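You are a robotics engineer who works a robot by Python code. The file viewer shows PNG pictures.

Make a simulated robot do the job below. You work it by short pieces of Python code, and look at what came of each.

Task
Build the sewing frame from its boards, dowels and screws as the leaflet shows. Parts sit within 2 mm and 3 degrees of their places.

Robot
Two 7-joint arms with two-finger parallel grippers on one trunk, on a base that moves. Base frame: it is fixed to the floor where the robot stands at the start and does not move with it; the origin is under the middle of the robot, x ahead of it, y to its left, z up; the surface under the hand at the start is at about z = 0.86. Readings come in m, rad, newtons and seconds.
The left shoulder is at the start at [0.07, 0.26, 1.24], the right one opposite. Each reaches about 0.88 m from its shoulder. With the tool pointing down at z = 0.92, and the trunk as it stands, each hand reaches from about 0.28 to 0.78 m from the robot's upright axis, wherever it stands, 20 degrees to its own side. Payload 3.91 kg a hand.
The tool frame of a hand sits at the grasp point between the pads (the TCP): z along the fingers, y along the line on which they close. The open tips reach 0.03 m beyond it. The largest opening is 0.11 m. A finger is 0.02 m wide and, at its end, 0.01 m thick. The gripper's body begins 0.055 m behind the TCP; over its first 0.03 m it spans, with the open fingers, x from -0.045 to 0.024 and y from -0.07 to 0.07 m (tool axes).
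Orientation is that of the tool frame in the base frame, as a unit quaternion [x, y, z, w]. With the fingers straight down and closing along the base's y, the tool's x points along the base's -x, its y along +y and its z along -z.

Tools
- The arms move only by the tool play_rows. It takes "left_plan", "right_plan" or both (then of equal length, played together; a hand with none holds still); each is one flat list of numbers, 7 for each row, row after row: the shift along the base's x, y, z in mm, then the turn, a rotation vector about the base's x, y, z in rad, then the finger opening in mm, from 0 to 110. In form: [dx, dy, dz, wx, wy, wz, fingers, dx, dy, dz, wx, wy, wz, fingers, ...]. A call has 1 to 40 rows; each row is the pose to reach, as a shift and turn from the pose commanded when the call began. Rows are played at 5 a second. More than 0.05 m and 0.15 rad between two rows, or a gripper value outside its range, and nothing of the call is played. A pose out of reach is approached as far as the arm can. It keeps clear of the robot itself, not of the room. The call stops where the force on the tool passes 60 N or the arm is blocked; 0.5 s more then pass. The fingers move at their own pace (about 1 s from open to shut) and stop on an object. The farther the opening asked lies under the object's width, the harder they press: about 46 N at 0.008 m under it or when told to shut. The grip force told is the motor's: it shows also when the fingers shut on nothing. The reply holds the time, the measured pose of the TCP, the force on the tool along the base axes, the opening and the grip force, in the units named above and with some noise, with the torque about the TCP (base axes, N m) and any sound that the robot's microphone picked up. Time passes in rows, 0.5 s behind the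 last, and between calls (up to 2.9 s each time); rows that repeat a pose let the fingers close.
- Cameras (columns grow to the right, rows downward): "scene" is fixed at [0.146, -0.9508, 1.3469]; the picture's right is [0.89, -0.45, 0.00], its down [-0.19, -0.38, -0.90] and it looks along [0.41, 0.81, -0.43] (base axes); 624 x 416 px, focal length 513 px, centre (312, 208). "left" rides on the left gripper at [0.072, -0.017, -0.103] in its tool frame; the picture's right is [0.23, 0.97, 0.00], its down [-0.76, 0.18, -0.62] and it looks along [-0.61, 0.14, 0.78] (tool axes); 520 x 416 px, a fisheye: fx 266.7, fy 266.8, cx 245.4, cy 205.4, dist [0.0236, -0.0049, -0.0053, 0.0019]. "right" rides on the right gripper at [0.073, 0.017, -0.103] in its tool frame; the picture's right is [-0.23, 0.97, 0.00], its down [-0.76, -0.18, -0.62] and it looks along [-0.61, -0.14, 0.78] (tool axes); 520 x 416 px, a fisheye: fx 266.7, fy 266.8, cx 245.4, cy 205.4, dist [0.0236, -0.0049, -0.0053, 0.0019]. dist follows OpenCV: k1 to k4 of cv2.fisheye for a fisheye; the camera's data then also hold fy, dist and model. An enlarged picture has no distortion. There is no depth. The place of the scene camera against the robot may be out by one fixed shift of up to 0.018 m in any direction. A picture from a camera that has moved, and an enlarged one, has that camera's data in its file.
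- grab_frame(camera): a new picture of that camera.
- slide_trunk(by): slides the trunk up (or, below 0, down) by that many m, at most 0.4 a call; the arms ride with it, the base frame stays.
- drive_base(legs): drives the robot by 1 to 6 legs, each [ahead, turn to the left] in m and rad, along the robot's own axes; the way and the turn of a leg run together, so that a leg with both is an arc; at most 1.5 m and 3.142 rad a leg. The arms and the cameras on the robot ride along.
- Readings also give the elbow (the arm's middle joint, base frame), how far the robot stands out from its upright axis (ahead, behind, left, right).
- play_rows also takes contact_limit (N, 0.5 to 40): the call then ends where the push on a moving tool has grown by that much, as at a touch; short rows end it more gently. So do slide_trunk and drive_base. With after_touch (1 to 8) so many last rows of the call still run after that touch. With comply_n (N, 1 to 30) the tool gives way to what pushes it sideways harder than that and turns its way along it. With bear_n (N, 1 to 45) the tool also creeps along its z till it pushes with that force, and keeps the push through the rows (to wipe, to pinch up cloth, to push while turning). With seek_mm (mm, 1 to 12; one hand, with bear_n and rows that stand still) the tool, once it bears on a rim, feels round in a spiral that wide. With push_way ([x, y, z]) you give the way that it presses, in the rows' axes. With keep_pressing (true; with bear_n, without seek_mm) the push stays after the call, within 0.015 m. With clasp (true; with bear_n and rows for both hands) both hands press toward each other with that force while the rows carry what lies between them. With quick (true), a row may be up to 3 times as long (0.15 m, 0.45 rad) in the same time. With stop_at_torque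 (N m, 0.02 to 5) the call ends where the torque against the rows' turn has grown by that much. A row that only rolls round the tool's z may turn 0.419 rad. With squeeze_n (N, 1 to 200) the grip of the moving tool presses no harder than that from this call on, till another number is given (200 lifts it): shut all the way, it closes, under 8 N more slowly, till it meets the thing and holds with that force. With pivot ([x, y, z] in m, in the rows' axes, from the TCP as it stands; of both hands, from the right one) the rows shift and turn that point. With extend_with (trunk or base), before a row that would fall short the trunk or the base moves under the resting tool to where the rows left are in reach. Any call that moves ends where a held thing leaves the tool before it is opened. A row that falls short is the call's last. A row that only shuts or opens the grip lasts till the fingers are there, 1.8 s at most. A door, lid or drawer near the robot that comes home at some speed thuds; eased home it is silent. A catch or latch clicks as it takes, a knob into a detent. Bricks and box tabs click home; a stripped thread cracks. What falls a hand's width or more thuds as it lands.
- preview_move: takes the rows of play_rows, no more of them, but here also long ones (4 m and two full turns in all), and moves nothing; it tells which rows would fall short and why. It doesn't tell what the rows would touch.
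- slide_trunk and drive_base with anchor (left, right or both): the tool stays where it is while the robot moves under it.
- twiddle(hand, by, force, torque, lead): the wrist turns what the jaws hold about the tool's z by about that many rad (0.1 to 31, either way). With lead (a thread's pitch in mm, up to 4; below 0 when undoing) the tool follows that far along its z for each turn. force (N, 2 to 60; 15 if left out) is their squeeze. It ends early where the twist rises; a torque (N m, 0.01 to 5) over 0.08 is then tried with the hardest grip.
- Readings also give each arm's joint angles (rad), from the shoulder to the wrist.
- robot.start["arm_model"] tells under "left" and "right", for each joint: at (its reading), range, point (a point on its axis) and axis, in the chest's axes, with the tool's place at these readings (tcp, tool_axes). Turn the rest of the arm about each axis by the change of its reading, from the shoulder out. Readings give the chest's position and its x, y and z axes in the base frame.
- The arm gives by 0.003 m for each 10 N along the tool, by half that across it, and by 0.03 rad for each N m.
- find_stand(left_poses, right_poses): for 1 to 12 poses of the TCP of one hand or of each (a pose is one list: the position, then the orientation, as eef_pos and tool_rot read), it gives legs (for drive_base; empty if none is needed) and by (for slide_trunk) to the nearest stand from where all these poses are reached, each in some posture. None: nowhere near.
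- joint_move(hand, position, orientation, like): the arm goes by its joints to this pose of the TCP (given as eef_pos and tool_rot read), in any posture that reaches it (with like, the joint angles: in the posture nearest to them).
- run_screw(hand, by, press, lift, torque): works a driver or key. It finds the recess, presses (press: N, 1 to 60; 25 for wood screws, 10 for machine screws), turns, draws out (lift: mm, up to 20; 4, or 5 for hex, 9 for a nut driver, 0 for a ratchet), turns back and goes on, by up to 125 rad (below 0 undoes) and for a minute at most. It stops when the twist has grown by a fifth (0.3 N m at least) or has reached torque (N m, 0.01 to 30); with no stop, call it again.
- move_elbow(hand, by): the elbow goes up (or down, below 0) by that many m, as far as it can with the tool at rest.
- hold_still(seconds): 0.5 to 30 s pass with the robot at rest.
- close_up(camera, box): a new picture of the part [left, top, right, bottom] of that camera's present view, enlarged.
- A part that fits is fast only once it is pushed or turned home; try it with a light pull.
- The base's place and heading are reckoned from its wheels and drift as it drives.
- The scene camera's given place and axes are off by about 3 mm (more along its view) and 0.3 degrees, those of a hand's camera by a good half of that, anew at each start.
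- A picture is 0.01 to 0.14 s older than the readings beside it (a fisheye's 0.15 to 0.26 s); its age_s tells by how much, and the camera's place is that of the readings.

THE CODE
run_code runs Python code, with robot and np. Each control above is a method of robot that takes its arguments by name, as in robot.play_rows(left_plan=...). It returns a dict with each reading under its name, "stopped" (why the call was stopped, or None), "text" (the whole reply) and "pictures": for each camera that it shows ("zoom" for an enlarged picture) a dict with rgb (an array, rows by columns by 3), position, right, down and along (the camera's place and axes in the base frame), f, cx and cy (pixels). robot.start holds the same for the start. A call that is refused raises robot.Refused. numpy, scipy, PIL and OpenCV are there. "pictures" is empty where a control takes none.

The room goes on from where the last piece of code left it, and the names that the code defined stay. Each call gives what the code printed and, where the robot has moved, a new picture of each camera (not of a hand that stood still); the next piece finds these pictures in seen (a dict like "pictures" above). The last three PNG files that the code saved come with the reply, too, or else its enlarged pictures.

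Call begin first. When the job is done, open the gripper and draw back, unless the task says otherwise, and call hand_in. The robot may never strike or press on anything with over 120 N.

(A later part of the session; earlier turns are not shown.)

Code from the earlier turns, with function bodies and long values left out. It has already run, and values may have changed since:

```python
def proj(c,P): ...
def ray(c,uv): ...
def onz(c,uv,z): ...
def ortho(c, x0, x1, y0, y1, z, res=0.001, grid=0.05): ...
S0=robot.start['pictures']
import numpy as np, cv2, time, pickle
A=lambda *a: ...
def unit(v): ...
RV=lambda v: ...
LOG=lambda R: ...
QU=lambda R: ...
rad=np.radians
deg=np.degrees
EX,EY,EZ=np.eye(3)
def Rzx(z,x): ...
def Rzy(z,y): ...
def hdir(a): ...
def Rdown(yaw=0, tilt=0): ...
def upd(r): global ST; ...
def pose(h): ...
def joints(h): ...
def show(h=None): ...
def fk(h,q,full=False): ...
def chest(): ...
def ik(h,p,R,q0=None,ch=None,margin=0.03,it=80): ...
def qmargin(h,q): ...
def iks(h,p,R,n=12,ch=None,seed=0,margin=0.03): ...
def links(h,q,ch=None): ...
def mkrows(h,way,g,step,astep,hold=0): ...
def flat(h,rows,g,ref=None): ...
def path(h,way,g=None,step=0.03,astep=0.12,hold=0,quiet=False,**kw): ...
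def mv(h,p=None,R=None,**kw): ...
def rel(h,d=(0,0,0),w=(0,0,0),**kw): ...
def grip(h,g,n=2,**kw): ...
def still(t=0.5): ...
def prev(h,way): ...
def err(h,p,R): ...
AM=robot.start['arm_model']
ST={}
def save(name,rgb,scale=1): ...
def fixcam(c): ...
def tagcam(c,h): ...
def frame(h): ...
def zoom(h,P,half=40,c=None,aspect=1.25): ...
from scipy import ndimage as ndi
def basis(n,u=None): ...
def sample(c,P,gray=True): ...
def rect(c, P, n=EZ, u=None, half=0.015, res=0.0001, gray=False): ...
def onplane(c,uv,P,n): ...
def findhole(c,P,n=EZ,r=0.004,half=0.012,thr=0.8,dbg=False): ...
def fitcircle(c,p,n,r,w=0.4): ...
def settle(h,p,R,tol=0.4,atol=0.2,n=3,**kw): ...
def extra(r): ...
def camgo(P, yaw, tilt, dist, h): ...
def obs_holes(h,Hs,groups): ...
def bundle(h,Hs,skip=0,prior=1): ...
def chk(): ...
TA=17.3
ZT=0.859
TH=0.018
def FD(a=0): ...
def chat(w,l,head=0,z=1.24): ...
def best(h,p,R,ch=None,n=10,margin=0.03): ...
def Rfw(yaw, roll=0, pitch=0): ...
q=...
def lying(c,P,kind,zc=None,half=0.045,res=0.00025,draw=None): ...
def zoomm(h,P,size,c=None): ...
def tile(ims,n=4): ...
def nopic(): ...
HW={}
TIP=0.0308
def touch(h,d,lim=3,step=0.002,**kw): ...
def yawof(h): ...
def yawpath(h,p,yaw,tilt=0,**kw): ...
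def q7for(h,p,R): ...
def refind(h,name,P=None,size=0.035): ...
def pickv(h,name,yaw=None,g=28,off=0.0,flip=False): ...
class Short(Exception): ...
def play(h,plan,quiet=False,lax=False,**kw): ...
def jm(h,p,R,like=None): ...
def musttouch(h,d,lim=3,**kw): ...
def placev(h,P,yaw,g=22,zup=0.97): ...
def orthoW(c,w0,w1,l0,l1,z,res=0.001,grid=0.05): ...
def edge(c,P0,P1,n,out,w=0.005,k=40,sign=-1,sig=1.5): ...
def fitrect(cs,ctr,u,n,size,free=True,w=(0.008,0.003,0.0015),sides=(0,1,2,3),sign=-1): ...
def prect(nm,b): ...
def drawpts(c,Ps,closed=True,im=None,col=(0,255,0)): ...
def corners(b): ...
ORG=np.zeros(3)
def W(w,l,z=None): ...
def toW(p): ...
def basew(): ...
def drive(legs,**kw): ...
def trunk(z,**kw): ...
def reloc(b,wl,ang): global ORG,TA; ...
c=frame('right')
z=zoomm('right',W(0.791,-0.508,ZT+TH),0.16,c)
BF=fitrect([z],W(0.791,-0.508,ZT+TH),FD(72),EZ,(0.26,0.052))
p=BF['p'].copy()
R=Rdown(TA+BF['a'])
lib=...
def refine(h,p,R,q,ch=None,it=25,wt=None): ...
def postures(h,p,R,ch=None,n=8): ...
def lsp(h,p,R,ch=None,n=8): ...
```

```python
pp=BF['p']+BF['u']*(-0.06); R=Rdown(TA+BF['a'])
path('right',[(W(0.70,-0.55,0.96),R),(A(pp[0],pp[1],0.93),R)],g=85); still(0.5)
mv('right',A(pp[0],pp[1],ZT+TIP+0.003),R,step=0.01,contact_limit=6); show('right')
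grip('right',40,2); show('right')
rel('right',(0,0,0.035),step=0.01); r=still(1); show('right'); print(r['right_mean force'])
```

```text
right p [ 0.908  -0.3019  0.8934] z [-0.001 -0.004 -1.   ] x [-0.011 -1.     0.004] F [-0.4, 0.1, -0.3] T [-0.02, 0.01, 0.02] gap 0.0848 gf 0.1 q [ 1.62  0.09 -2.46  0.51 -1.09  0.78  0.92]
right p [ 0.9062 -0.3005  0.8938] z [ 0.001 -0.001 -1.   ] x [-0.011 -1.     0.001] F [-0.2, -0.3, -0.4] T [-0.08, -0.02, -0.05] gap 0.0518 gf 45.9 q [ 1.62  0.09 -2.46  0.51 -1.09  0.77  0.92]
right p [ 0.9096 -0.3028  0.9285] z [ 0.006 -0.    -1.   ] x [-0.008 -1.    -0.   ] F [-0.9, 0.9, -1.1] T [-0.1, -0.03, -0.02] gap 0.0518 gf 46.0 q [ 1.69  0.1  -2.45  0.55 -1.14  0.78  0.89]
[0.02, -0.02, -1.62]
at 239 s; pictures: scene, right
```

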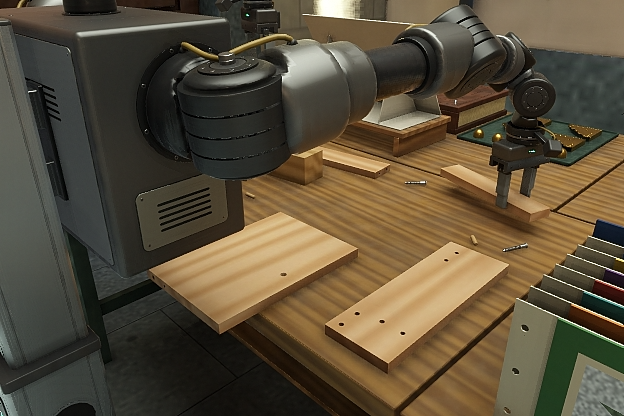

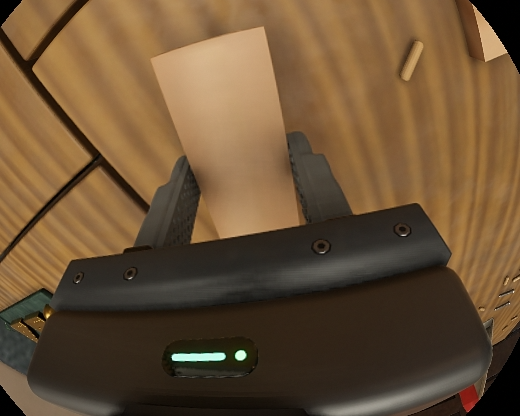

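```python
R=Rdown(TA+90)
mv('right',W(0.56,-0.46,0.93),R); mv('right',W(0.56,-0.46,ZT+TIP+0.008),R,hold=1)
musttouch('right',(0,0,-0.012),3); show('right'); grip('right',75,2); rel('right',(0,0,0.05),step=0.015)
o=pickv('right','d3'); im1=o['im']
placev('right',W(0.645,-0.30),TA-20+180,zup=0.95); o=refind('right','d3',W(0.645,-0.30,0.863)); save('z0.png',tile([im1,o['im']])); show('right')
```

```text
right p [ 0.6722 -0.2651  0.894 ] z [-0.003  0.002 -1.   ] x [ 0.301 -0.954 -0.003] F [-0.6, 0.9, -1.2] T [-0.11, -0.04, 0.03] gap 0.0518 gf 46.2 q [ 1.75  0.41 -2.02  1.87 -1.16  0.05  1.44]
d3 [ 0.6478 -0.5615  0.863 ] 44.0 0.37
touch z 0.8899 True
gap 0.0061 46.3
gap 0.0061
touch z 0.8917
d3 [ 0.6462 -0.2993  0.863 ] 159.5 0.39
right p [ 0.7043 -0.0889  0.9415] z [ 0.     0.006 -1.   ] x [ 0.999 -0.048 -0.   ] F [-1.0, 0.2, 0.6] T [0.03, 0.02, -0.01] gap 0.0223 gf 0.2 q [ 1.86 -0.08 -2.16  1.3  -1.04  0.44  0.2 ]
at 263 s; pictures: scene, right, z0.png
```

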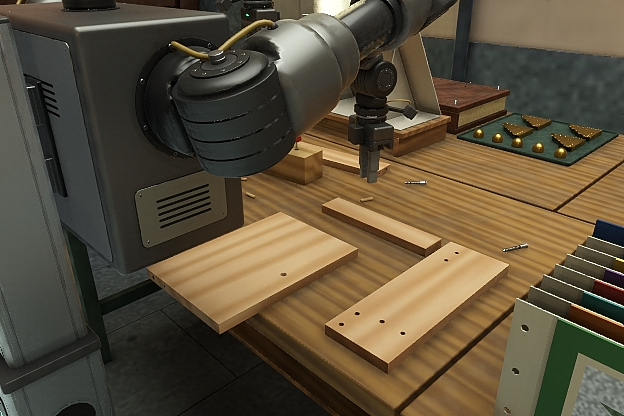

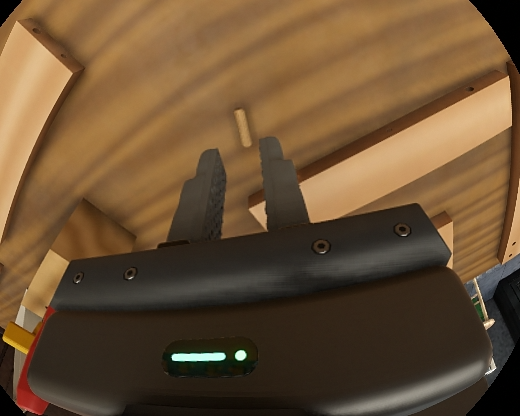

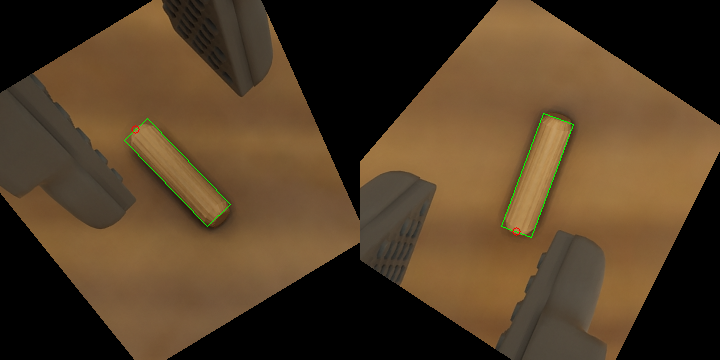

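```python
lib=r'''
def refind(h,name,P=None,size=0.035,tip=None):
    o0=HW.get(name); P=o0['p'] if P is None else P
    z=zoomm(h,P,size); o=lying(z,P,name[0])
    ref=tip if tip is not None else (o0['a'] if o0 else None)
    if ref is not None and o['d']@FD(ref)<0: o['d']=-o['d']; o['a']=(o['a']+360)%360-180
    HW[name]=o; print(name,toW(o['p']),o['a'],round(o['score'],2)); return o
'''
open('lib12.py','w').write(lib); exec(lib)
HW['s1']['a']=-23.5; HW['s1']['d']=FD(-23.5)
rel('right',(0,0,0.02)); o=pickv('right','s3'); im1=o['im']
yawpath('right',W(0.65,-0.5,0.95),TA+240)
placev('right',W(0.65,-0.345),TA+325,zup=0.95); o=refind('right','s3',W(0.65,-0.345,0.863),tip=-35); save('z0.png',tile([im1,o['im']])); show('right')
```

```text
s3 [ 0.6747 -0.6273  0.863 ] 153.0 0.24
touch z 0.8901 True
gap 0.0055 45.9
gap 0.0055
touch z 0.8915
s3 [ 0.6507 -0.3463  0.863 ] -34.0 0.18
right p [ 0.7227 -0.1301  0.9431] z [-0.007  0.007 -1.   ] x [-0.952  0.306  0.009] F [0.2, 0.2, 0.0] T [0.0, 0.0, 0.0] gap 0.0214 gf 0.0 q [ 1.91 -0.   -2.26  1.39 -0.92  0.45 -2.67]
at 285 s; pictures: scene, right, z0.png
```

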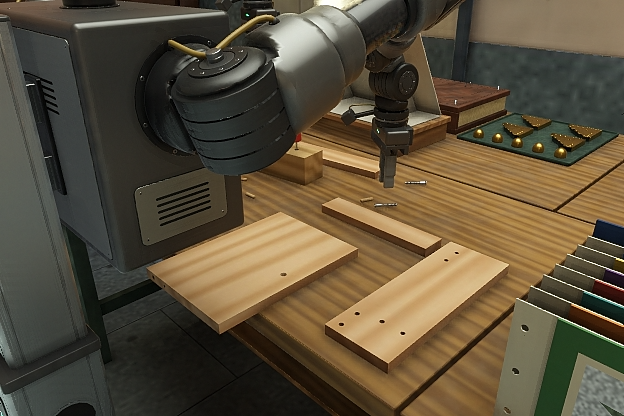

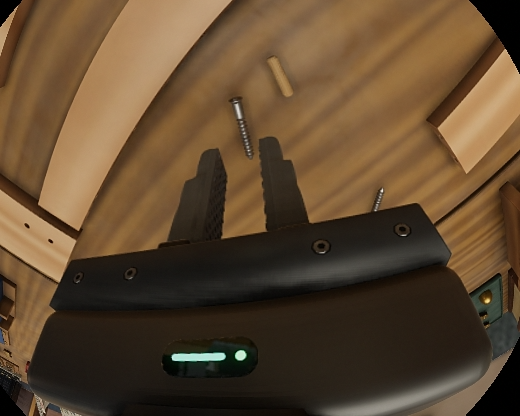

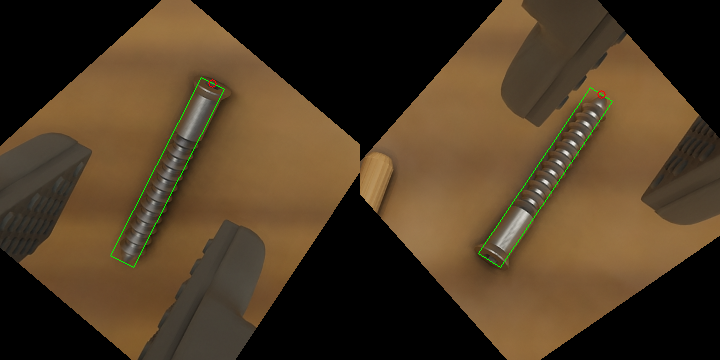

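```python
rel('right',(0,0,0.06)); yawpath('right',W(0.6,-0.45,1.05),TA+240); yawpath('right',W(0.55,-0.5,1.08),TA+150)
cl=frame('left'); cs=frame('scene')
def tri(obs):
    M=np.zeros((3,3));b=np.zeros(3)
    for c,uv in obs:
        d=ray(c,A(uv)); Q=np.eye(3)-np.outer(d,d); M+=Q; b+=Q@c['position']
    p=np.linalg.solve(M,b); return p
c0=S0['left']
for n,a,b in [('red',(192.5,106.5),(177,177)),('T',(277,79.5),(269,132))]:
    print(n,toW(tri([(c0,a),(cl,b)])))
trunk(1.32); drive([[-0.26,0]]); show()
for yaw,P in [(-35,W(0.187,-0.262,0.868)),(55,W(0.18,-0.475,0.868)),(0,W(0.19,-0.36,0.868))]:
    for roll in (90,-90):
        print(yaw,roll); lsp('right',P,Rfw(yaw,roll),n=5)
```

```text
red [ 0.6299 -0.092   1.0528]
T [ 0.6224 -0.0054  0.9946]
trunk  1.3215
drive  (array([-0.1885, -0.2815]), 0.22, 1.32)
left p [0.3196 0.0818 1.2616] z [-0.004  0.    -1.   ] x [-0.999  0.036  0.004] F [-0.3, 0.4, -0.3] T [0.01, 0.01, -0.01] gap 0.1097 gf 0.1 q [ 2.36  0.48 -2.19  1.76 -1.25  0.64  2.38]
right p [ 0.4304 -0.384   1.1932] z [ 0.     0.002 -1.   ] x [ 0.978 -0.207 -0.   ] F [0.2, -0.3, 1.2] T [-0.01, 0.01, -0.01] gap 0.0214 gf 0.2 q [ 2.22  0.51 -2.06  1.99 -1.2   0.45  0.37]
-35 90
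-35 -90
55 90
[-0.14  0.78 -0.75  1.72  0.01  0.53  2.  ] m 0.79 elbow [-0.13 -0.79  1.04]
55 -90
[-0.07  0.83 -0.91  1.72  0.16  0.53 -1.08] m 0.79 elbow [-0.12 -0.8   1.05]
0 90
[-0.31  0.05 -0.85  1.66  0.85  0.26  1.55] m 0.45 elbow [-0.22 -0.54  0.95]
0 -90
[-0.31  0.05 -0.86  1.66  0.87  0.25 -1.58] m 0.45 elbow [-0.21 -0.54  0.95]
at 296 s; pictures: scene, right, left
```

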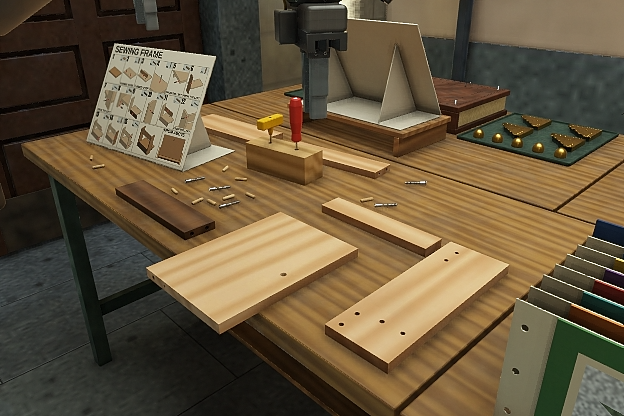

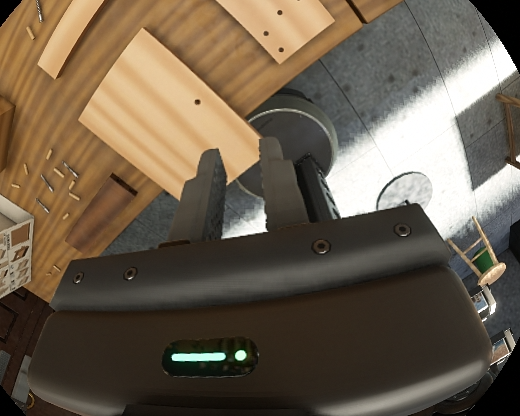

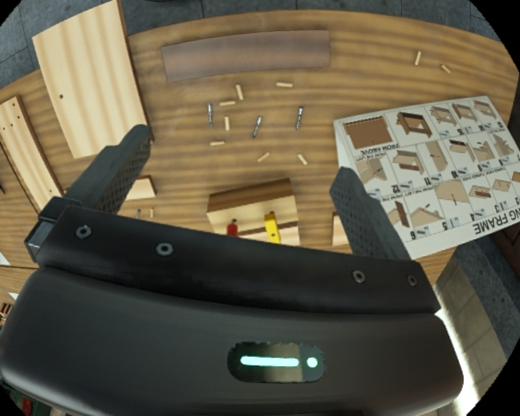

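```python
for yaw,P in [(-20,W(0.187,-0.27,0.868)),(-10,W(0.185,-0.275,0.868)),(0,W(0.185,-0.28,0.868)),(75,W(0.185,-0.48,0.868))]:
    print(yaw); lsp('right',P,Rfw(yaw,90),n=5)
yawpath('right',W(0.27,-0.38,1.17),TA+90,g=110); still(0.5)
c=frame('right'); z=zoomm('right',W(0.302,-0.339,ZT+TH),0.2,c)
BP=fitrect([z,c],W(0.302,-0.339,ZT+TH),FD(),EZ,(0.300,0.210),w=(0.02,0.008,0.003)); prect('P',BP)
save('z0.png',orthoW(c,0.1,0.5,-0.7,0.1,ZT,0.001))
```

```text
-20
[-0.14 -0.39 -0.98  1.06  1.43  0.38  1.77] m 0.01 elbow [-0.15 -0.37  0.98]
-10
[-0.22 -0.25 -0.98  1.31  1.18  0.37  1.61] m 0.16 elbow [-0.18 -0.42  0.96]
0
[-0.24 -0.1  -0.99  1.47  0.99  0.3   1.55] m 0.3 elbow [-0.19 -0.48  0.95]
75
[ 0.16  0.86 -0.97  1.57 -0.23  0.79  2.01] m 0.95 elbow [-0.06 -0.81  1.06]
P [ 0.3093 -0.3381  0.877 ] ang 0.21 size [299.4 209.9] [67, 60, 60, 73]
at 299 s; pictures: scene, right, z0.png
```

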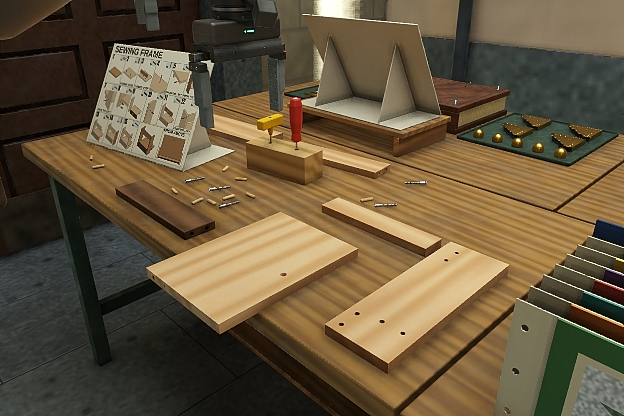

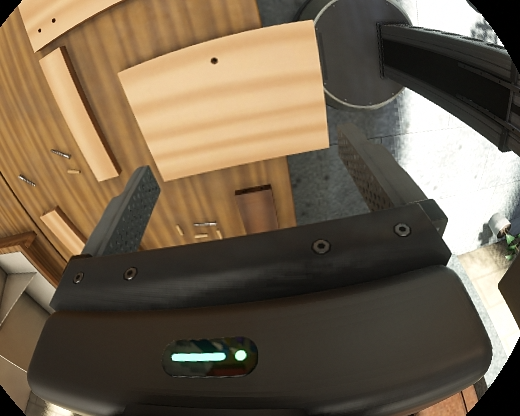

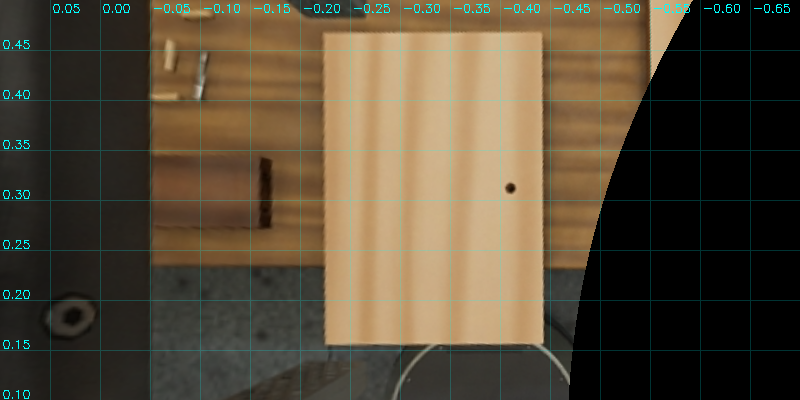

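```python
lib=r'''
WE=0.227
def reloc_edge(c,l0,l1,w=0.02):
    global ORG
    E=toW(edge2(c,W(WE,l0),W(WE,l1),w)); k=np.polyfit(E[:,1],E[:,0],1); m=np.median(E[:,0])
    print('edge',round(m,4),'slope deg',round(deg(k[0]),2),'sd',E[:,0].std().round(4),len(E)); ORG=ORG+FD()*(m-WE)
def edge2(c,P0,P1,w):
    s=np.linspace(0,1,30)[:,None]; B=P0*(1-s)+P1*s; ts=np.linspace(-w,w,161)
    pr=sample(c,B[:,None,:]+ts[None,:,None]*FD(),False); ok=~np.isnan(pr).any((1,2)); pr=np.nan_to_num(pr)
    f=(pr[...,0]-pr[...,2])/(pr.sum(-1)+20); g=ndi.gaussian_filter1d(f,3,axis=1,order=1,mode='nearest')
    return (B+ts[g.argmax(1)][:,None]*FD())[ok]
def goq(h,p,R,like=None,pick=None):
    """joint move in the best posture (near like)"""
    if like is not None:
        q,e=ik(h,p,R,like); assert e<1e-3,('ik',e); q=refine(h,p,R,q)
    else:
        o=postures(h,p,R); assert o,'no posture'; q=o[0] if pick is None else pick(o)
    print('goq',q.round(2),'m',round(qmargin(h,q),2)); return jm(h,p,R,q)
def jpath(h,qa,qb,n=8):
    for s in np.linspace(0,1,n):
        q=qa+(qb-qa)*s; Lk=links(h,q); c,Rc=chest(); R=Rc@fk(h,q)[1]
        print('tcp',toW(Lk[-1]).round(2),'wrist',toW(Lk[5]).round(2),'elbow',toW(Lk[3]).round(2))
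'''
open('lib13.py','w').write(lib); exec(lib)
reloc_edge(c,-0.455,-0.5); 
p=W(0.2,-0.5,1.08); R=Rfw(20,90); q=lsp('right',p,R,n=5)[0]; jpath('right',joints('right'),q)
```

```text
edge 0.2305 slope deg 0.07 sd 0.0001 17
Traceback (most recent call last):
  File "code41", line 26, in <module>
    p=W(0.2,-0.5,1.08); R=Rfw(20,90); q=lsp('right',p,R,n=5)[0]; jpath('right',joints('right'),q)
                                        ~~~~~~~~~~~~~~~~~~~~^^^
IndexError: list index out of range
at 299 s; pictures: none, as the robot has not moved
```

```python
p=W(0.33,-0.48,1.06); R=Rfw(20,90); q=lsp('right',p,R,n=6)[0]; jpath('right',joints('right'),q)
```

```text
[ 0.07  0.63 -0.65  2.18  0.36 -0.43  1.98] m 0.33 elbow [-0.07 -0.75  1.01]
tcp [ 0.27 -0.38  1.17] wrist [ 0.27 -0.38  1.36] elbow [ 0.21 -0.61  1.49]
tcp [ 0.22 -0.29  1.13] wrist [ 0.26 -0.36  1.3 ] elbow [ 0.24 -0.63  1.4 ]
tcp [ 0.19 -0.22  1.13] wrist [ 0.24 -0.35  1.26] elbow [ 0.24 -0.65  1.3 ]
tcp [ 0.2  -0.19  1.16] wrist [ 0.23 -0.36  1.22] elbow [ 0.22 -0.66  1.2 ]
tcp [ 0.24 -0.2   1.18] wrist [ 0.23 -0.39  1.18] elbow [ 0.17 -0.69  1.12]
tcp [ 0.29 -0.26  1.17] wrist [ 0.21 -0.43  1.14] elbow [ 0.1  -0.71  1.06]
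tcp [ 0.33 -0.36  1.13] wrist [ 0.19 -0.48  1.1 ] elbow [ 0.01 -0.73  1.02]
tcp [ 0.33 -0.48  1.06] wrist [ 0.15 -0.54  1.06] elbow [-0.07 -0.75  1.01]
at 299 s; pictures: none, as the robot has not moved
```

```python
mv('left',W(0.33,0.08,1.26),Rdown(TA-25)); grip('right',60,1)
jm('right',p,R,q); show('right')
way=[(W(0.24,-0.45,0.97),Rfw(15,90)),(W(0.105,-0.42,0.945),Rfw(10,90)),(W(0.10,-0.36,0.868),Rfw(5,90)),(W(0.10,-0.275,0.868),Rfw(-3,90))]
print(prev('right',way))
```

```text
Traceback (most recent call last):
  File "code43", line 2, in <module>
    jm('right',p,R,q); show('right')
    ~~^^^^^^^^^^^^^^^
Refused: it found no way there; nothing moved
at 302 s; pictures: scene, right, left
```

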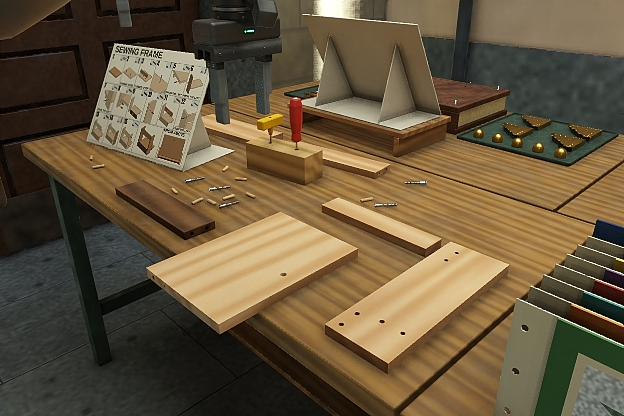

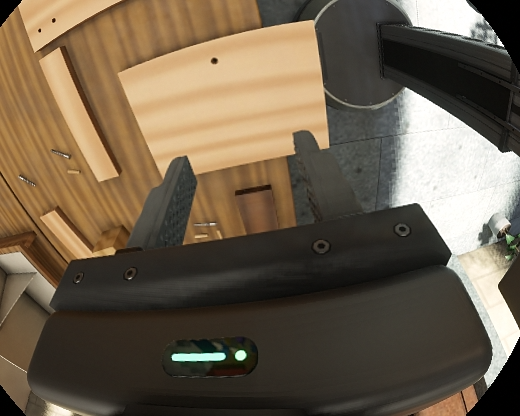

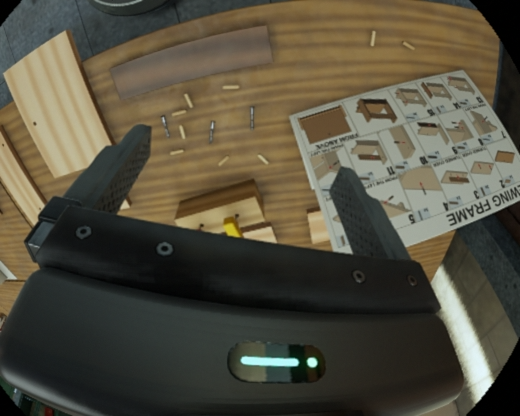

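```python
lib=r'''
def fkw(h,q):
    c,Rc=chest(); p,R=fk(h,q); return Rc@p+c,Rc@R
def jgo(h,q,n=None,p=None,R=None):
    q0=joints(h); n=n or max(1,int(np.ceil(np.abs(q-q0)[:6].max()/0.8)))
    for i in range(1,n+1):
        qi=q0+(q-q0)*i/n; pi,Ri=fkw(h,qi)
        if i==n and p is not None: pi,Ri=p,R
        jm(h,pi,Ri,qi)
'''
open('lib14.py','w').write(lib); exec(lib)
jgo('right',q,3,p,R); show('right')
way=[(W(0.24,-0.45,0.97),Rfw(15,90)),(W(0.105,-0.42,0.945),Rfw(10,90)),(W(0.10,-0.36,0.868),Rfw(5,90)),(W(0.10,-0.275,0.868),Rfw(-3,90))]
print(prev('right',way))
```

```text
Traceback (most recent call last):
  File "code44", line 12, in <module>
    jgo('right',q,3,p,R); show('right')
    ~~~^^^^^^^^^^^^^^^^^
Refused: it found no way there; nothing moved
at 304 s; pictures: scene, right
```

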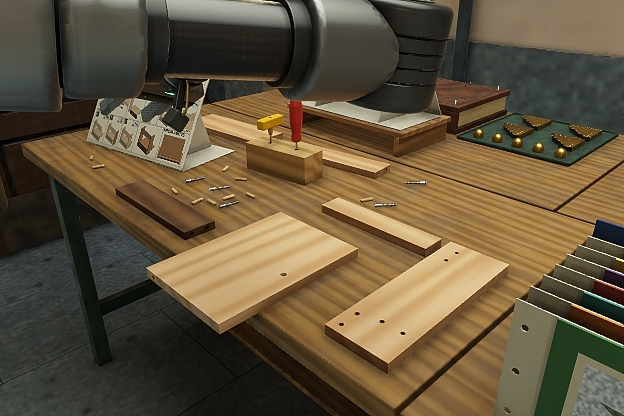

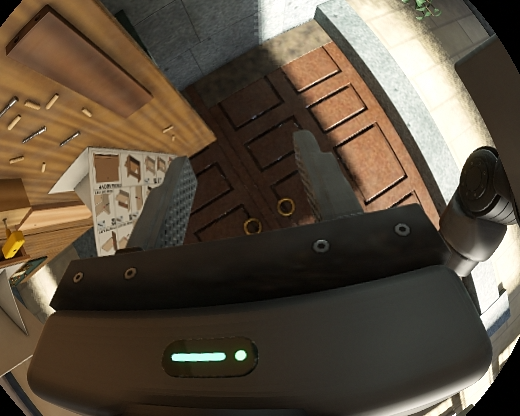

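```python
show(); print(toW(pose('right')[0]),toW(pose('left')[0]))
way=[(W(0.33,-0.3,1.14),Rfw(70,130,20)),(W(0.36,-0.42,1.06),Rfw(25,90))]
print(prev('right',way))
way2=way+[(W(0.24,-0.45,0.97),Rfw(15,90)),(W(0.105,-0.42,0.945),Rfw(10,90)),(W(0.10,-0.36,0.868),Rfw(5,90)),(W(0.10,-0.275,0.868),Rfw(-3,90))]
print(prev('right',way2))
for w_ in way: print(deg(np.linalg.norm(LOG(w_[1]@pose('right')[1].T))))
```

```text
left p [0.2942 0.184  1.2601] z [ 0.     0.004 -1.   ] x [-0.992  0.13   0.   ] F [0.3, 0.0, -0.3] T [-0.03, 0.03, 0.01] gap 0.1097 gf 0.1 q [ 2.42  0.62 -2.35  1.67 -1.3   0.63  2.  ]
right p [ 0.2462 -0.1303  1.1418] z [-0.483  0.692 -0.536] x [-0.068 -0.641 -0.765] F [0.5, -0.5, -0.2] T [0.0, 0.0, 0.01] gap 0.0593 gf 0.1 q [ 1.41  0.38 -1.46  2.04 -0.71  0.12  1.8 ]
[ 0.192  -0.2022  1.1418] [0.3325 0.083  1.2601]
every row is in reach
every row is in reach
54.555817232102484
118.57997597992755
at 304 s; pictures: scene
```

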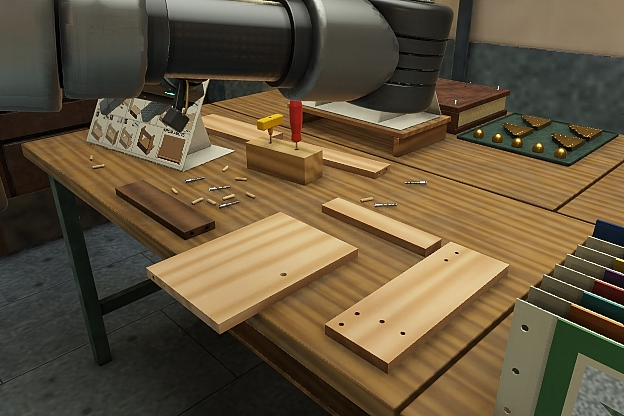

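```python
path('right',way); show('right'); print(toW(A(ST['right_elbow'])))
path('right',way2[2:4]); show('right'); print(toW(A(ST['right_elbow'])))
path('right',way2[4:],step=0.02); still(0.5); show('right'); print(toW(A(ST['right_elbow'])))
```

```text
right p [ 0.4713 -0.2894  1.0608] z [0.74  0.673 0.001] x [-0.673  0.74   0.004] F [0.9, 1.1, 0.3] T [0.01, -0.01, -0.05] gap 0.0593 gf 0.0 q [ 0.41  0.66 -1.09  2.08  0.57 -0.47  2.06]
[ 0.0196 -0.7517  1.0354]
right p [ 0.2304 -0.3632  0.9432] z [ 0.884  0.467 -0.003] x [-0.467  0.884  0.002] F [-0.7, 0.1, -0.1] T [0.01, -0.01, 0.01] gap 0.0593 gf 0.0 q [-0.3   0.48 -1.27  2.12  1.12  0.13  1.51]
[-0.2127 -0.6923  0.9816]
right p [ 0.1776 -0.2262  0.8683] z [0.968 0.252 0.001] x [-0.252  0.968 -0.008] F [-0.2, -0.5, -0.4] T [-0.01, 0.01, -0.03] gap 0.0593 gf 0.1 q [-0.35 -0.11 -1.15  1.44  1.21  0.4   1.59]
[-0.2378 -0.4716  0.9651]
at 314 s; pictures: scene, right
```

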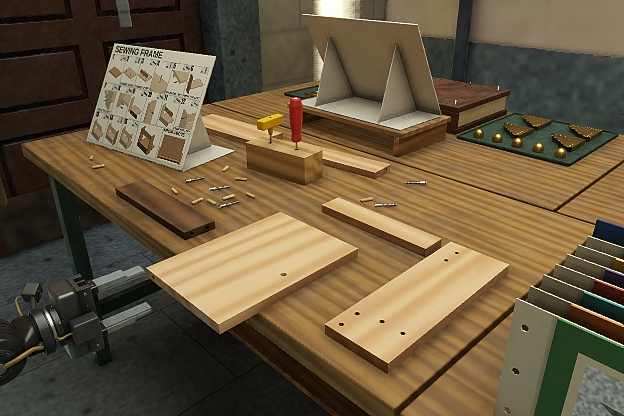

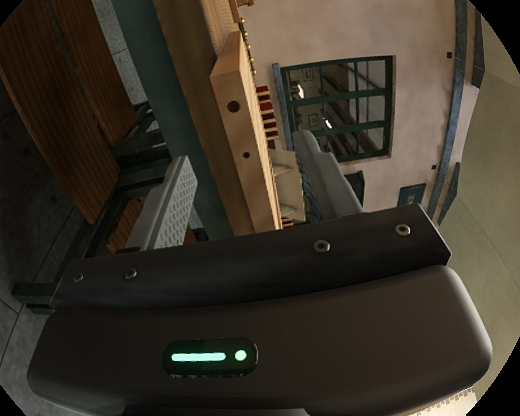

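```python
c=frame('right'); P0=W(0.1561,-0.275,0.868); z=zoomm('right',P0,0.055,c); n=-FD(0.2)
f1=findhole(z,W(0.1561,-0.257,0.868),n,0.004,thr=0.7); f2=findhole(z,W(0.1561,-0.293,0.868),n,0.0025,thr=0.7)
for f in(f1,f2): print(toW(f['p']),f['r']*2000,f['res'])
for nm,a,b,o in [('top',W(0.1561,-0.24,0.877),W(0.1561,-0.32,0.877),EZ),('bot',W(0.1561,-0.24,0.859),W(0.1561,-0.32,0.859),-EZ),('front',W(0.1561,-0.233,0.862),W(0.1561,-0.233,0.874),FD(90))]:
    E=toW(edge(z,a,b,n,o,0.004,sign=0)); print(nm,np.median(E,0),E.std(0))
im,G=rect(z,P0,n,EZ,(0.02,0.055),0.00012); save('z0.png',np.nan_to_num(im))
```

```text
[ 0.1561 -0.2514  0.8675] 7.955816048386315 0.02189890216692256
[ 0.1561 -0.2875  0.8675] 4.9546980935414355 0.02449931810439708
top [ 0.1561 -0.28    0.8765] [0.     0.0237 0.    ]
bot [ 0.1561 -0.28    0.8584] [0.     0.0237 0.    ]
front [ 0.1561 -0.2293  0.868 ] [0.     0.     0.0036]
at 314 s; pictures: z0.png
```

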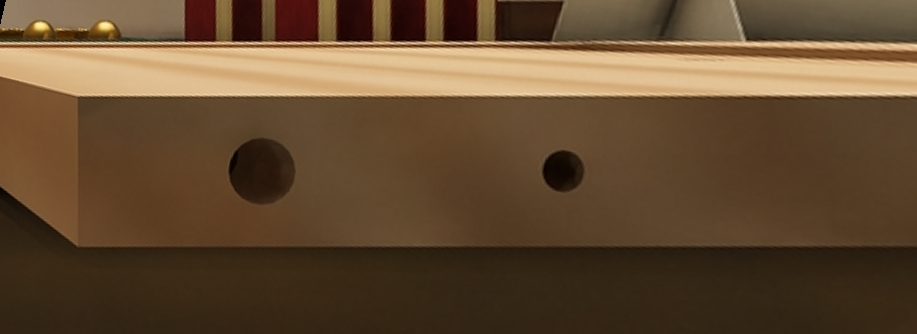

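```python
R=Rfw(-8,90); tip=W(0.217,-0.275,0.8680); p=tip-R[:,2]*0.03
path('right',[(p-R[:,2]*0.07,R),(p,R)],g=42,step=0.012,contact_limit=8); print(settle('right',p,R,0.6,0.4,2))
grip('right',0,3); show('right')
rel('right',(0,0,0.012),step=0.004); r=still(1); show('right'); print(r['right_mean force'])
```

```text
[right] right hand out of reach, approached as far as the arm can: row 1 (row 1: the arm would meet the robot's body; short by 0.012 m and 0.052 rad)
Traceback (most recent call last):
  File "code48", line 2, in <module>
    path('right',[(p-R[:,2]*0.07,R),(p,R)],g=42,step=0.012,contact_limit=8); print(settle('right',p,R,0.6,0.4,2))
    ~~~~^^^^^^^^^^^^^^^^^^^^^^^^^^^^^^^^^^^^^^^^^^^^^^^^^^^^^^^^^^^^^^^^^^^
Short: right hand out of reach, approached as far as the arm can: row 1 (row 1: the arm would meet the robot's body; short by 0.012 m and 0.052 rad)
at 314 s; pictures: scene, right
```

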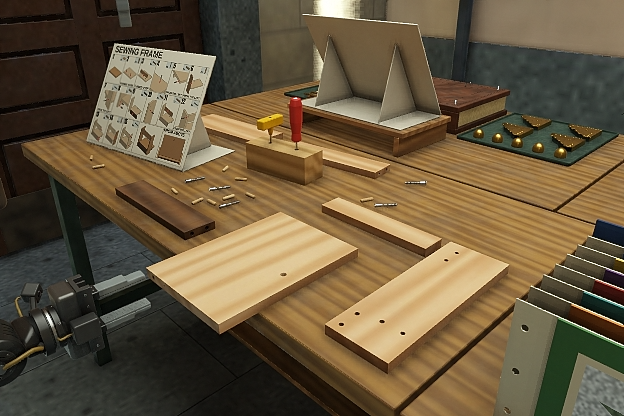

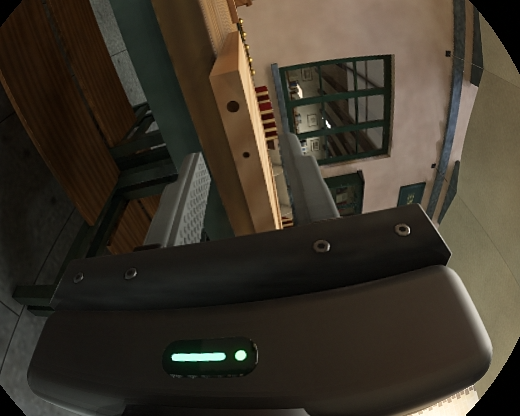

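```python
R0=Rfw(-3,90); p0=tip-R0[:,2]*0.03
for a in (-8,-6,-4):
    R=Rfw(a,90); p=tip-R[:,2]*0.03; t=prev('right',[(p0,R0),(p,R)]); print(a,t)
    if 'every' in t: break
path('right',[(p0,R0),(p,R)],g=42,step=0.012,contact_limit=8); print(settle('right',p,R,0.6,0.4,2))
grip('right',0,3); show('right')
rel('right',(0,0,0.012),step=0.004); r=still(1); show('right'); print(r['right_mean force'])
```

```text
-8 right hand would fall short: row 2 (row 2: the arm would meet the robot's body; short by 0.002 m and 0.087 rad; no clear posture reaches the last pose from here; it does with the base -0.3 m ahead and 0.0 to the left and the trunk moved by -0.15; it does with the tool turned by [-0.035, 0.175, 0.192] rad about the base axes; with extend_with the robot looks for a place from which the rows are in reach)
-6 right hand would fall short: row 2 (row 2: the arm would meet the robot's body; short by 0.001 m and 0.052 rad; no clear posture reaches the last pose from here; it does with the base -0.3 m ahead and 0.0 to the left and the trunk moved by -0.15; it does with the tool turned by [-0.052, 0.262, 0.0] rad about the base axes; with extend_with the robot looks for a place from which the rows are in reach)
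-4 every row is in reach
(array([-0.588 , -0.3249,  1.3   ]), array([0.1099, 0.5322, 0.2804]))
right p [ 0.2638 -0.199   0.8696] z [0.974 0.226 0.002] x [-0.226  0.974 -0.002] F [2.0, 0.4, 2.0] T [0.08, -0.12, -0.17] gap 0.0174 gf 45.7 q [-0.09 -0.13 -1.23  1.31  1.34  0.16  1.7 ]
right p [ 0.2641 -0.1999  0.8777] z [ 0.973  0.227 -0.029] x [-0.227  0.974  0.004] F [0.2, 0.3, -7.6] T [0.16, 1.0, -0.01] gap 0.0174 gf 45.9 q [-0.1  -0.12 -1.22  1.4   1.31  0.13  1.63]
[-0.2, 0.07, -7.38]
at 324 s; pictures: scene, right
```

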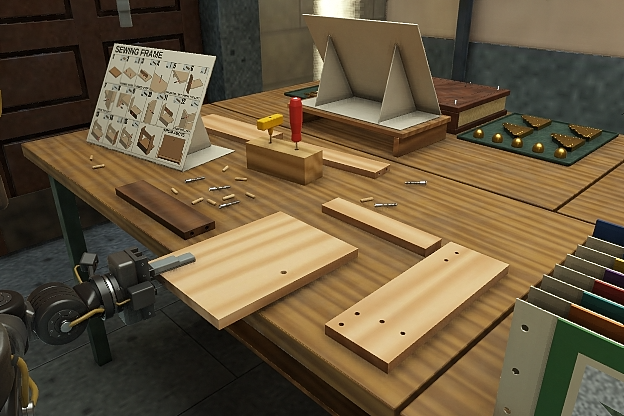

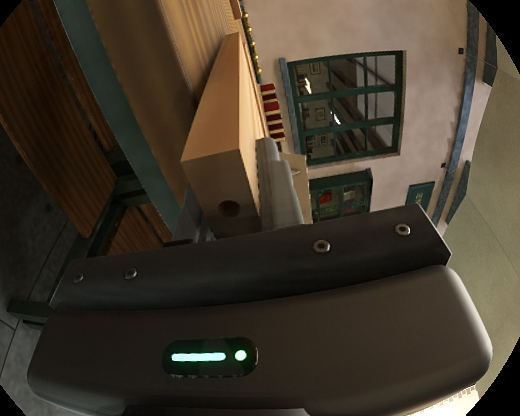

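```python
Rg=Rfw(-4,90); tipg=W(0.217,-0.275,0.8680); cP=W(0.3058,-0.3345,0.868)
offc=Rg.T@(cP-(tipg-Rg[:,2]*0.03))
def hand_for(cw,cl,ang,z): 
    R=RV(EZ*rad(ang))@Rg; return W(cw,cl,z)-R@offc,R
way=[hand_for(0.31,-0.345,0,0.905),hand_for(0.33,-0.36,25,0.905),hand_for(0.315,-0.37,50,0.905),hand_for(0.266,-0.372,79,0.905),hand_for(0.266,-0.372,79,0.876)]
for p,R in way: print(toW(p),toW(p+R@A(-0.045,0,-0.055)),toW(p+R@A(0.01,0,0.03)),toW(p+R@A(-0.01,0,0.03)))
print(prev('right',way))
```

```text
[ 0.1913 -0.2834  0.905 ] [ 0.1333 -0.3245  0.905 ] [ 0.2219 -0.2755  0.905 ] [ 0.2205 -0.2955  0.905 ]
[ 0.1964 -0.3544  0.905 ] [ 0.1611 -0.4161  0.905 ] [ 0.2208 -0.3343  0.905 ] [ 0.228  -0.3529  0.905 ]
[ 0.1915 -0.4214  0.905 ] [ 0.1857 -0.4922  0.905 ] [ 0.2051 -0.3928  0.905 ] [ 0.2195 -0.4067  0.905 ]
[ 0.1829 -0.4768  0.905 ] [ 0.2121 -0.5416  0.905 ] [ 0.181  -0.4452  0.905 ] [ 0.2003 -0.4504  0.905 ]
[ 0.1829 -0.4768  0.876 ] [ 0.2121 -0.5416  0.876 ] [ 0.181  -0.4452  0.876 ] [ 0.2003 -0.4504  0.876 ]
every row is in reach
at 324 s; pictures: scene
```

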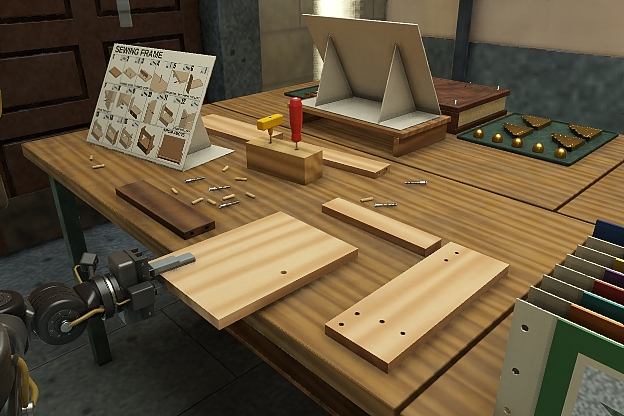

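```python
way=[hand_for(0.31,-0.345,0,0.905),hand_for(0.33,-0.355,25,0.905),hand_for(0.315,-0.36,50,0.905),hand_for(0.266,-0.36,79,0.905)]
mv('right',*way[0],step=0.008); path('right',way[1:],step=0.015,astep=0.06); show('right')
p,R=hand_for(0.266,-0.36,79,0.878); mv('right',p,R,step=0.006,contact_limit=4); show('right')
r=touch('right',(0,0,-0.02),5,step=0.001); r=still(0.6); show('right'); print(r['right_mean force'])
```

```text
right p [ 0.3163 -0.3855  0.9065] z [-0.038  0.999  0.006] x [-0.999 -0.038 -0.004] F [-0.5, 0.2, -7.2] T [-0.94, 0.42, -0.02] gap 0.0174 gf 45.8 q [ 0.36  0.96 -1.34  1.72  0.13  0.68  2.2 ]
right p [ 0.3179 -0.3822  0.8774] z [-0.048  0.999 -0.   ] x [-0.999 -0.048 -0.006] F [-0.5, -0.2, -8.0] T [-0.97, 0.39, -0.03] gap 0.0174 gf 45.9 q [ 0.36  0.9  -1.35  1.61  0.12  0.74  2.18]
right p [ 0.3172 -0.3827  0.8688] z [-0.042  0.999  0.005] x [-0.999 -0.042 -0.009] F [0.6, -2.0, -2.1] T [-1.05, 0.13, -0.04] gap 0.0174 gf 46.1 q [ 0.35  0.89 -1.35  1.58  0.13  0.76  2.17]
[0.96, -1.2, -2.18]
at 337 s; pictures: scene, right
```

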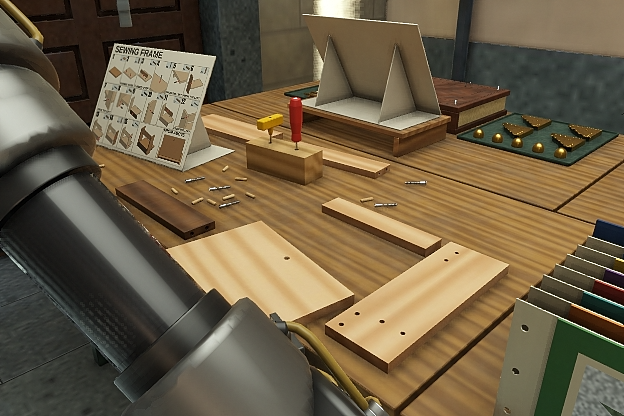

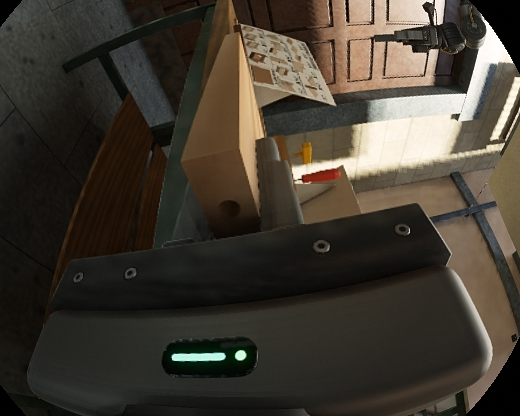

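```python
grip('right',44,3); show('right')
p,R=pose('right'); R=Rfw(75,90); p[2]=0.868
way=[(p-FD(-11)*0.075,R),(W(0.075,-0.46,0.868),Rfw(40,90)),(W(0.085,-0.36,0.868),Rfw(0,90))]
print(prev('right',way)); path('right',way[:1],step=0.012,contact_limit=8); path('right',way[1:],step=0.02); still(0.5); show('right')
mv('left',W(0.33,-0.1,1.22),Rdown(TA-90),lax=True); still(0.5); show('left')
c=frame('left'); z=zoomm('left',W(0.266,-0.36,ZT+TH),0.22,c)
BP=fitrect([z,c],W(0.266,-0.36,ZT+TH),FD(79),EZ,(0.300,0.210),w=(0.02,0.008,0.003)); prect('P',BP); save('z0.png',drawpts(z,corners(BP)))
```

```text
right p [ 0.3186 -0.3838  0.8683] z [-0.045  0.999  0.006] x [-0.999 -0.045 -0.006] F [-0.1, 0.0, -0.1] T [0.02, 0.01, 0.02] gap 0.0438 gf 0.0 q [ 0.35  0.88 -1.34  1.56  0.12  0.78  2.17]
every row is in reach
right p [ 0.194  -0.3116  0.8686] z [0.954 0.301 0.001] x [-0.301  0.953  0.011] F [0.5, 1.4, 0.6] T [-0.02, 0.0, 0.03] gap 0.0438 gf 0.1 q [-0.39  0.14 -1.13  1.67  1.15  0.35  1.63]
left p [0.3484 0.0084 1.2212] z [-0.005 -0.006 -1.   ] x [-0.303  0.953 -0.005] F [-0.3, -0.8, -0.3] T [0.03, -0.02, 0.0] gap 0.1097 gf 0.1 q [ 2.27  0.33 -2.16  1.77 -1.12  0.58  1.37]
P [ 0.2699 -0.3617  0.877 ] ang 79.15 size [292.5 211.8] [38, 15, 35, 56]
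at 350 s; pictures: scene, right, left, z0.png
```

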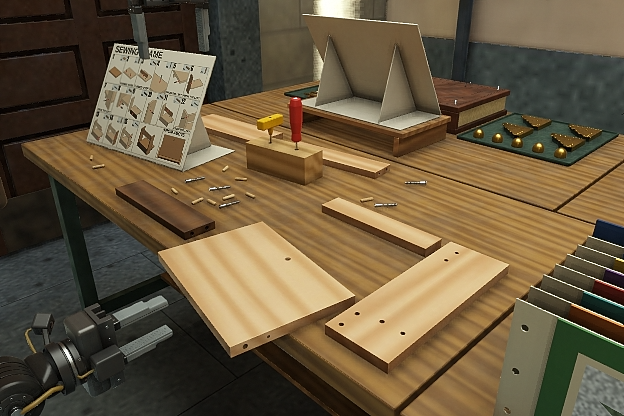

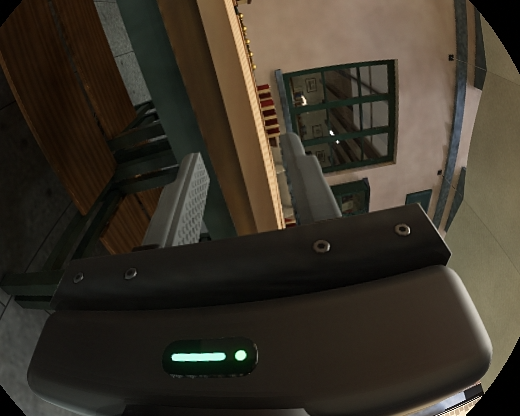

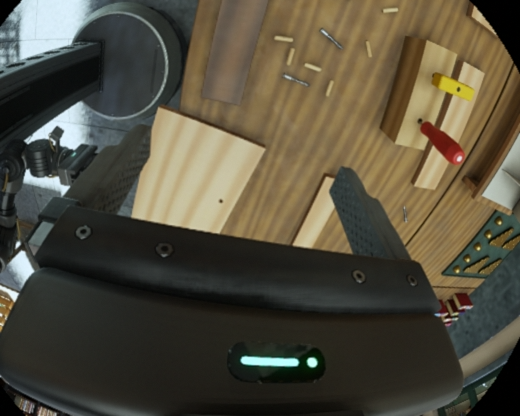

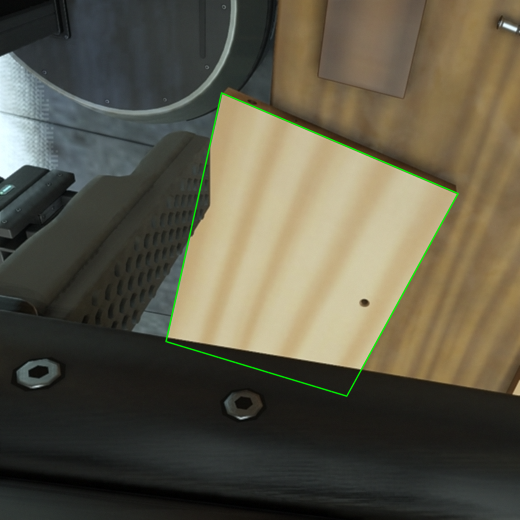

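```python
mv('left',W(0.33,0.02,1.24))
cP=W(0.268,-0.3645,0.868); R=Rfw(-11,90); p=cP-FD(-11)*(0.105-0.052+0.03)
way=[(p-R[:,2]*0.07,Rfw(-5,90)),(p,R)]; print(toW(p),prev('right',way))
path('right',way,step=0.012,contact_limit=8); print(settle('right',p,R,0.6,0.4,2))
grip('right',0,3); show('right')
mv('right',p+EZ*0.008,R,step=0.004)
R=Rfw(0,90); p=W(0.25-0.083,-0.37,0.876); mv('right',p,R,step=0.008,astep=0.04)
r=musttouch('right',(0,0,-0.02),5,step=0.001); show('right')
grip('right',40,3); p=W(0.25-0.105+0.076-0.03,-0.37,0.868); mv('right',p,R,step=0.006,contact_limit=6); print(settle('right',p,R,0.6,0.4,2))
still(0.5); show('right')
```

```text
[ 0.1865 -0.3487  0.868 ] every row is in reach
(array([-0.3766,  0.0775, -0.9   ]), array([-0.2827, -0.0735, -0.2776]))
right p [ 0.2864 -0.2708  0.8704] z [0.993 0.119 0.001] x [-0.119  0.993  0.003] F [-1.4, -1.6, 1.8] T [-0.22, 0.15, 0.09] gap 0.0178 gf 46.2 q [-0.22 -0.06 -0.99  1.5   1.18  0.26  1.62]
right p [ 0.2729 -0.2988  0.8668] z [0.954 0.298 0.027] x [-0.298  0.955 -0.001] F [-0.6, -0.6, -1.8] T [0.08, 0.4, -0.07] gap 0.0178 gf 46.0 q [-0.25  0.14 -1.06  1.64  1.08  0.24  1.66]
(array([-2.3783, -1.3184,  0.5   ]), array([ 0.2918, -0.0129,  0.0025]))
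right p [ 0.2981 -0.2893  0.8676] z [ 0.954  0.301 -0.002] x [-0.301  0.954 -0.002] F [0.0, 1.2, -0.4] T [-0.01, -0.03, -0.01] gap 0.0397 gf 0.0 q [-0.21  0.13 -1.03  1.64  1.05  0.17  1.64]
at 370 s; pictures: scene, right, left
```

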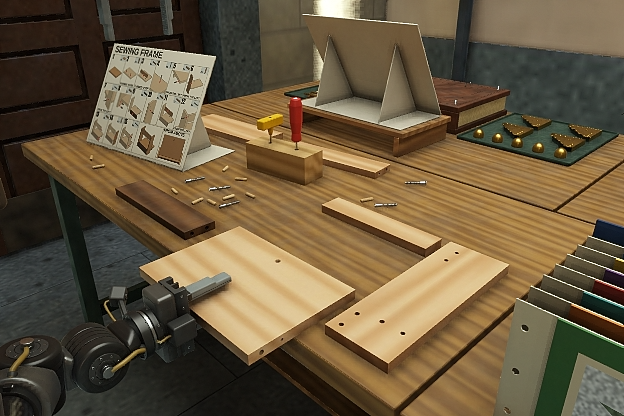

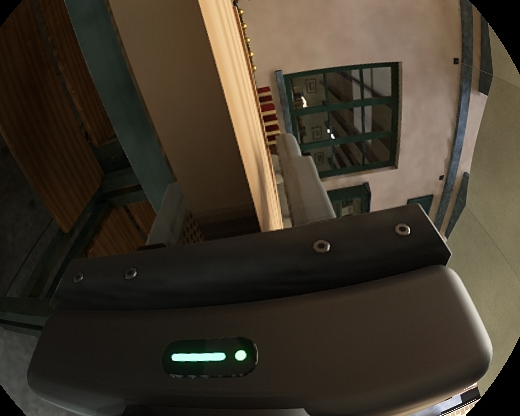

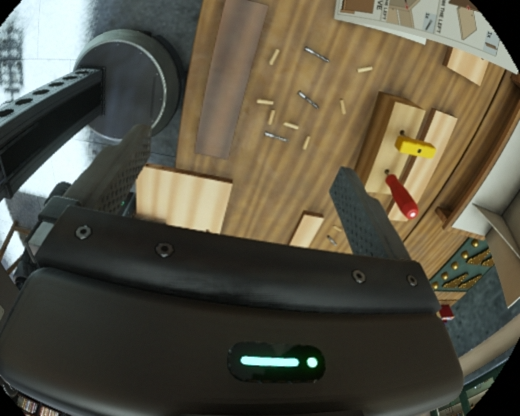

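```python
grip('right',0,3); p0,R0=pose('right'); show('right')
way=[(W(0.19,-0.37,0.89),Rfw(0,90)),(W(0.20,-0.37,0.96),Rfw(0,90)),(W(0.30,-0.39,1.05),Rfw(0,90)),(W(0.30,-0.39,1.05),Rfw(0,0)),(W(0.30,-0.39,1.05),Rfw(0,-90))]
t=prev('right',way); print(t)
if 'every' in t:
    path('right',way[:1],step=0.006); path('right',way[1:3],step=0.02); r=still(1); show('right'); print(r['right_mean force'])
    path('right',way[3:4],astep=0.08); r=still(1); show('right')
```

```text
right p [ 0.2971 -0.2907  0.8692] z [ 0.954  0.3   -0.   ] x [-0.3    0.954 -0.002] F [-0.3, -1.6, 4.3] T [0.01, 0.09, 0.01] gap 0.018 gf 46.6 q [-0.21  0.13 -1.03  1.64  1.05  0.17  1.64]
every row is in reach
right p [ 0.4044 -0.2758  1.0495] z [0.954 0.299 0.001] x [-0.299  0.954  0.003] F [-0.3, 0.2, -7.9] T [-0.11, 0.43, -0.02] gap 0.018 gf 45.8 q [ 0.05  0.12 -0.94  2.13  1.03 -0.36  1.23]
[0.13, -0.16, -7.95]
right p [ 0.4066 -0.2757  1.0487] z [ 0.955  0.298 -0.001] x [-0.001  0.007  1.   ] F [-0.5, 0.3, -7.6] T [-0.14, 0.45, -0.02] gap 0.018 gf 46.3 q [ 0.    0.08 -0.86  2.13  0.95 -0.35  2.77]
at 382 s; pictures: scene, right
```

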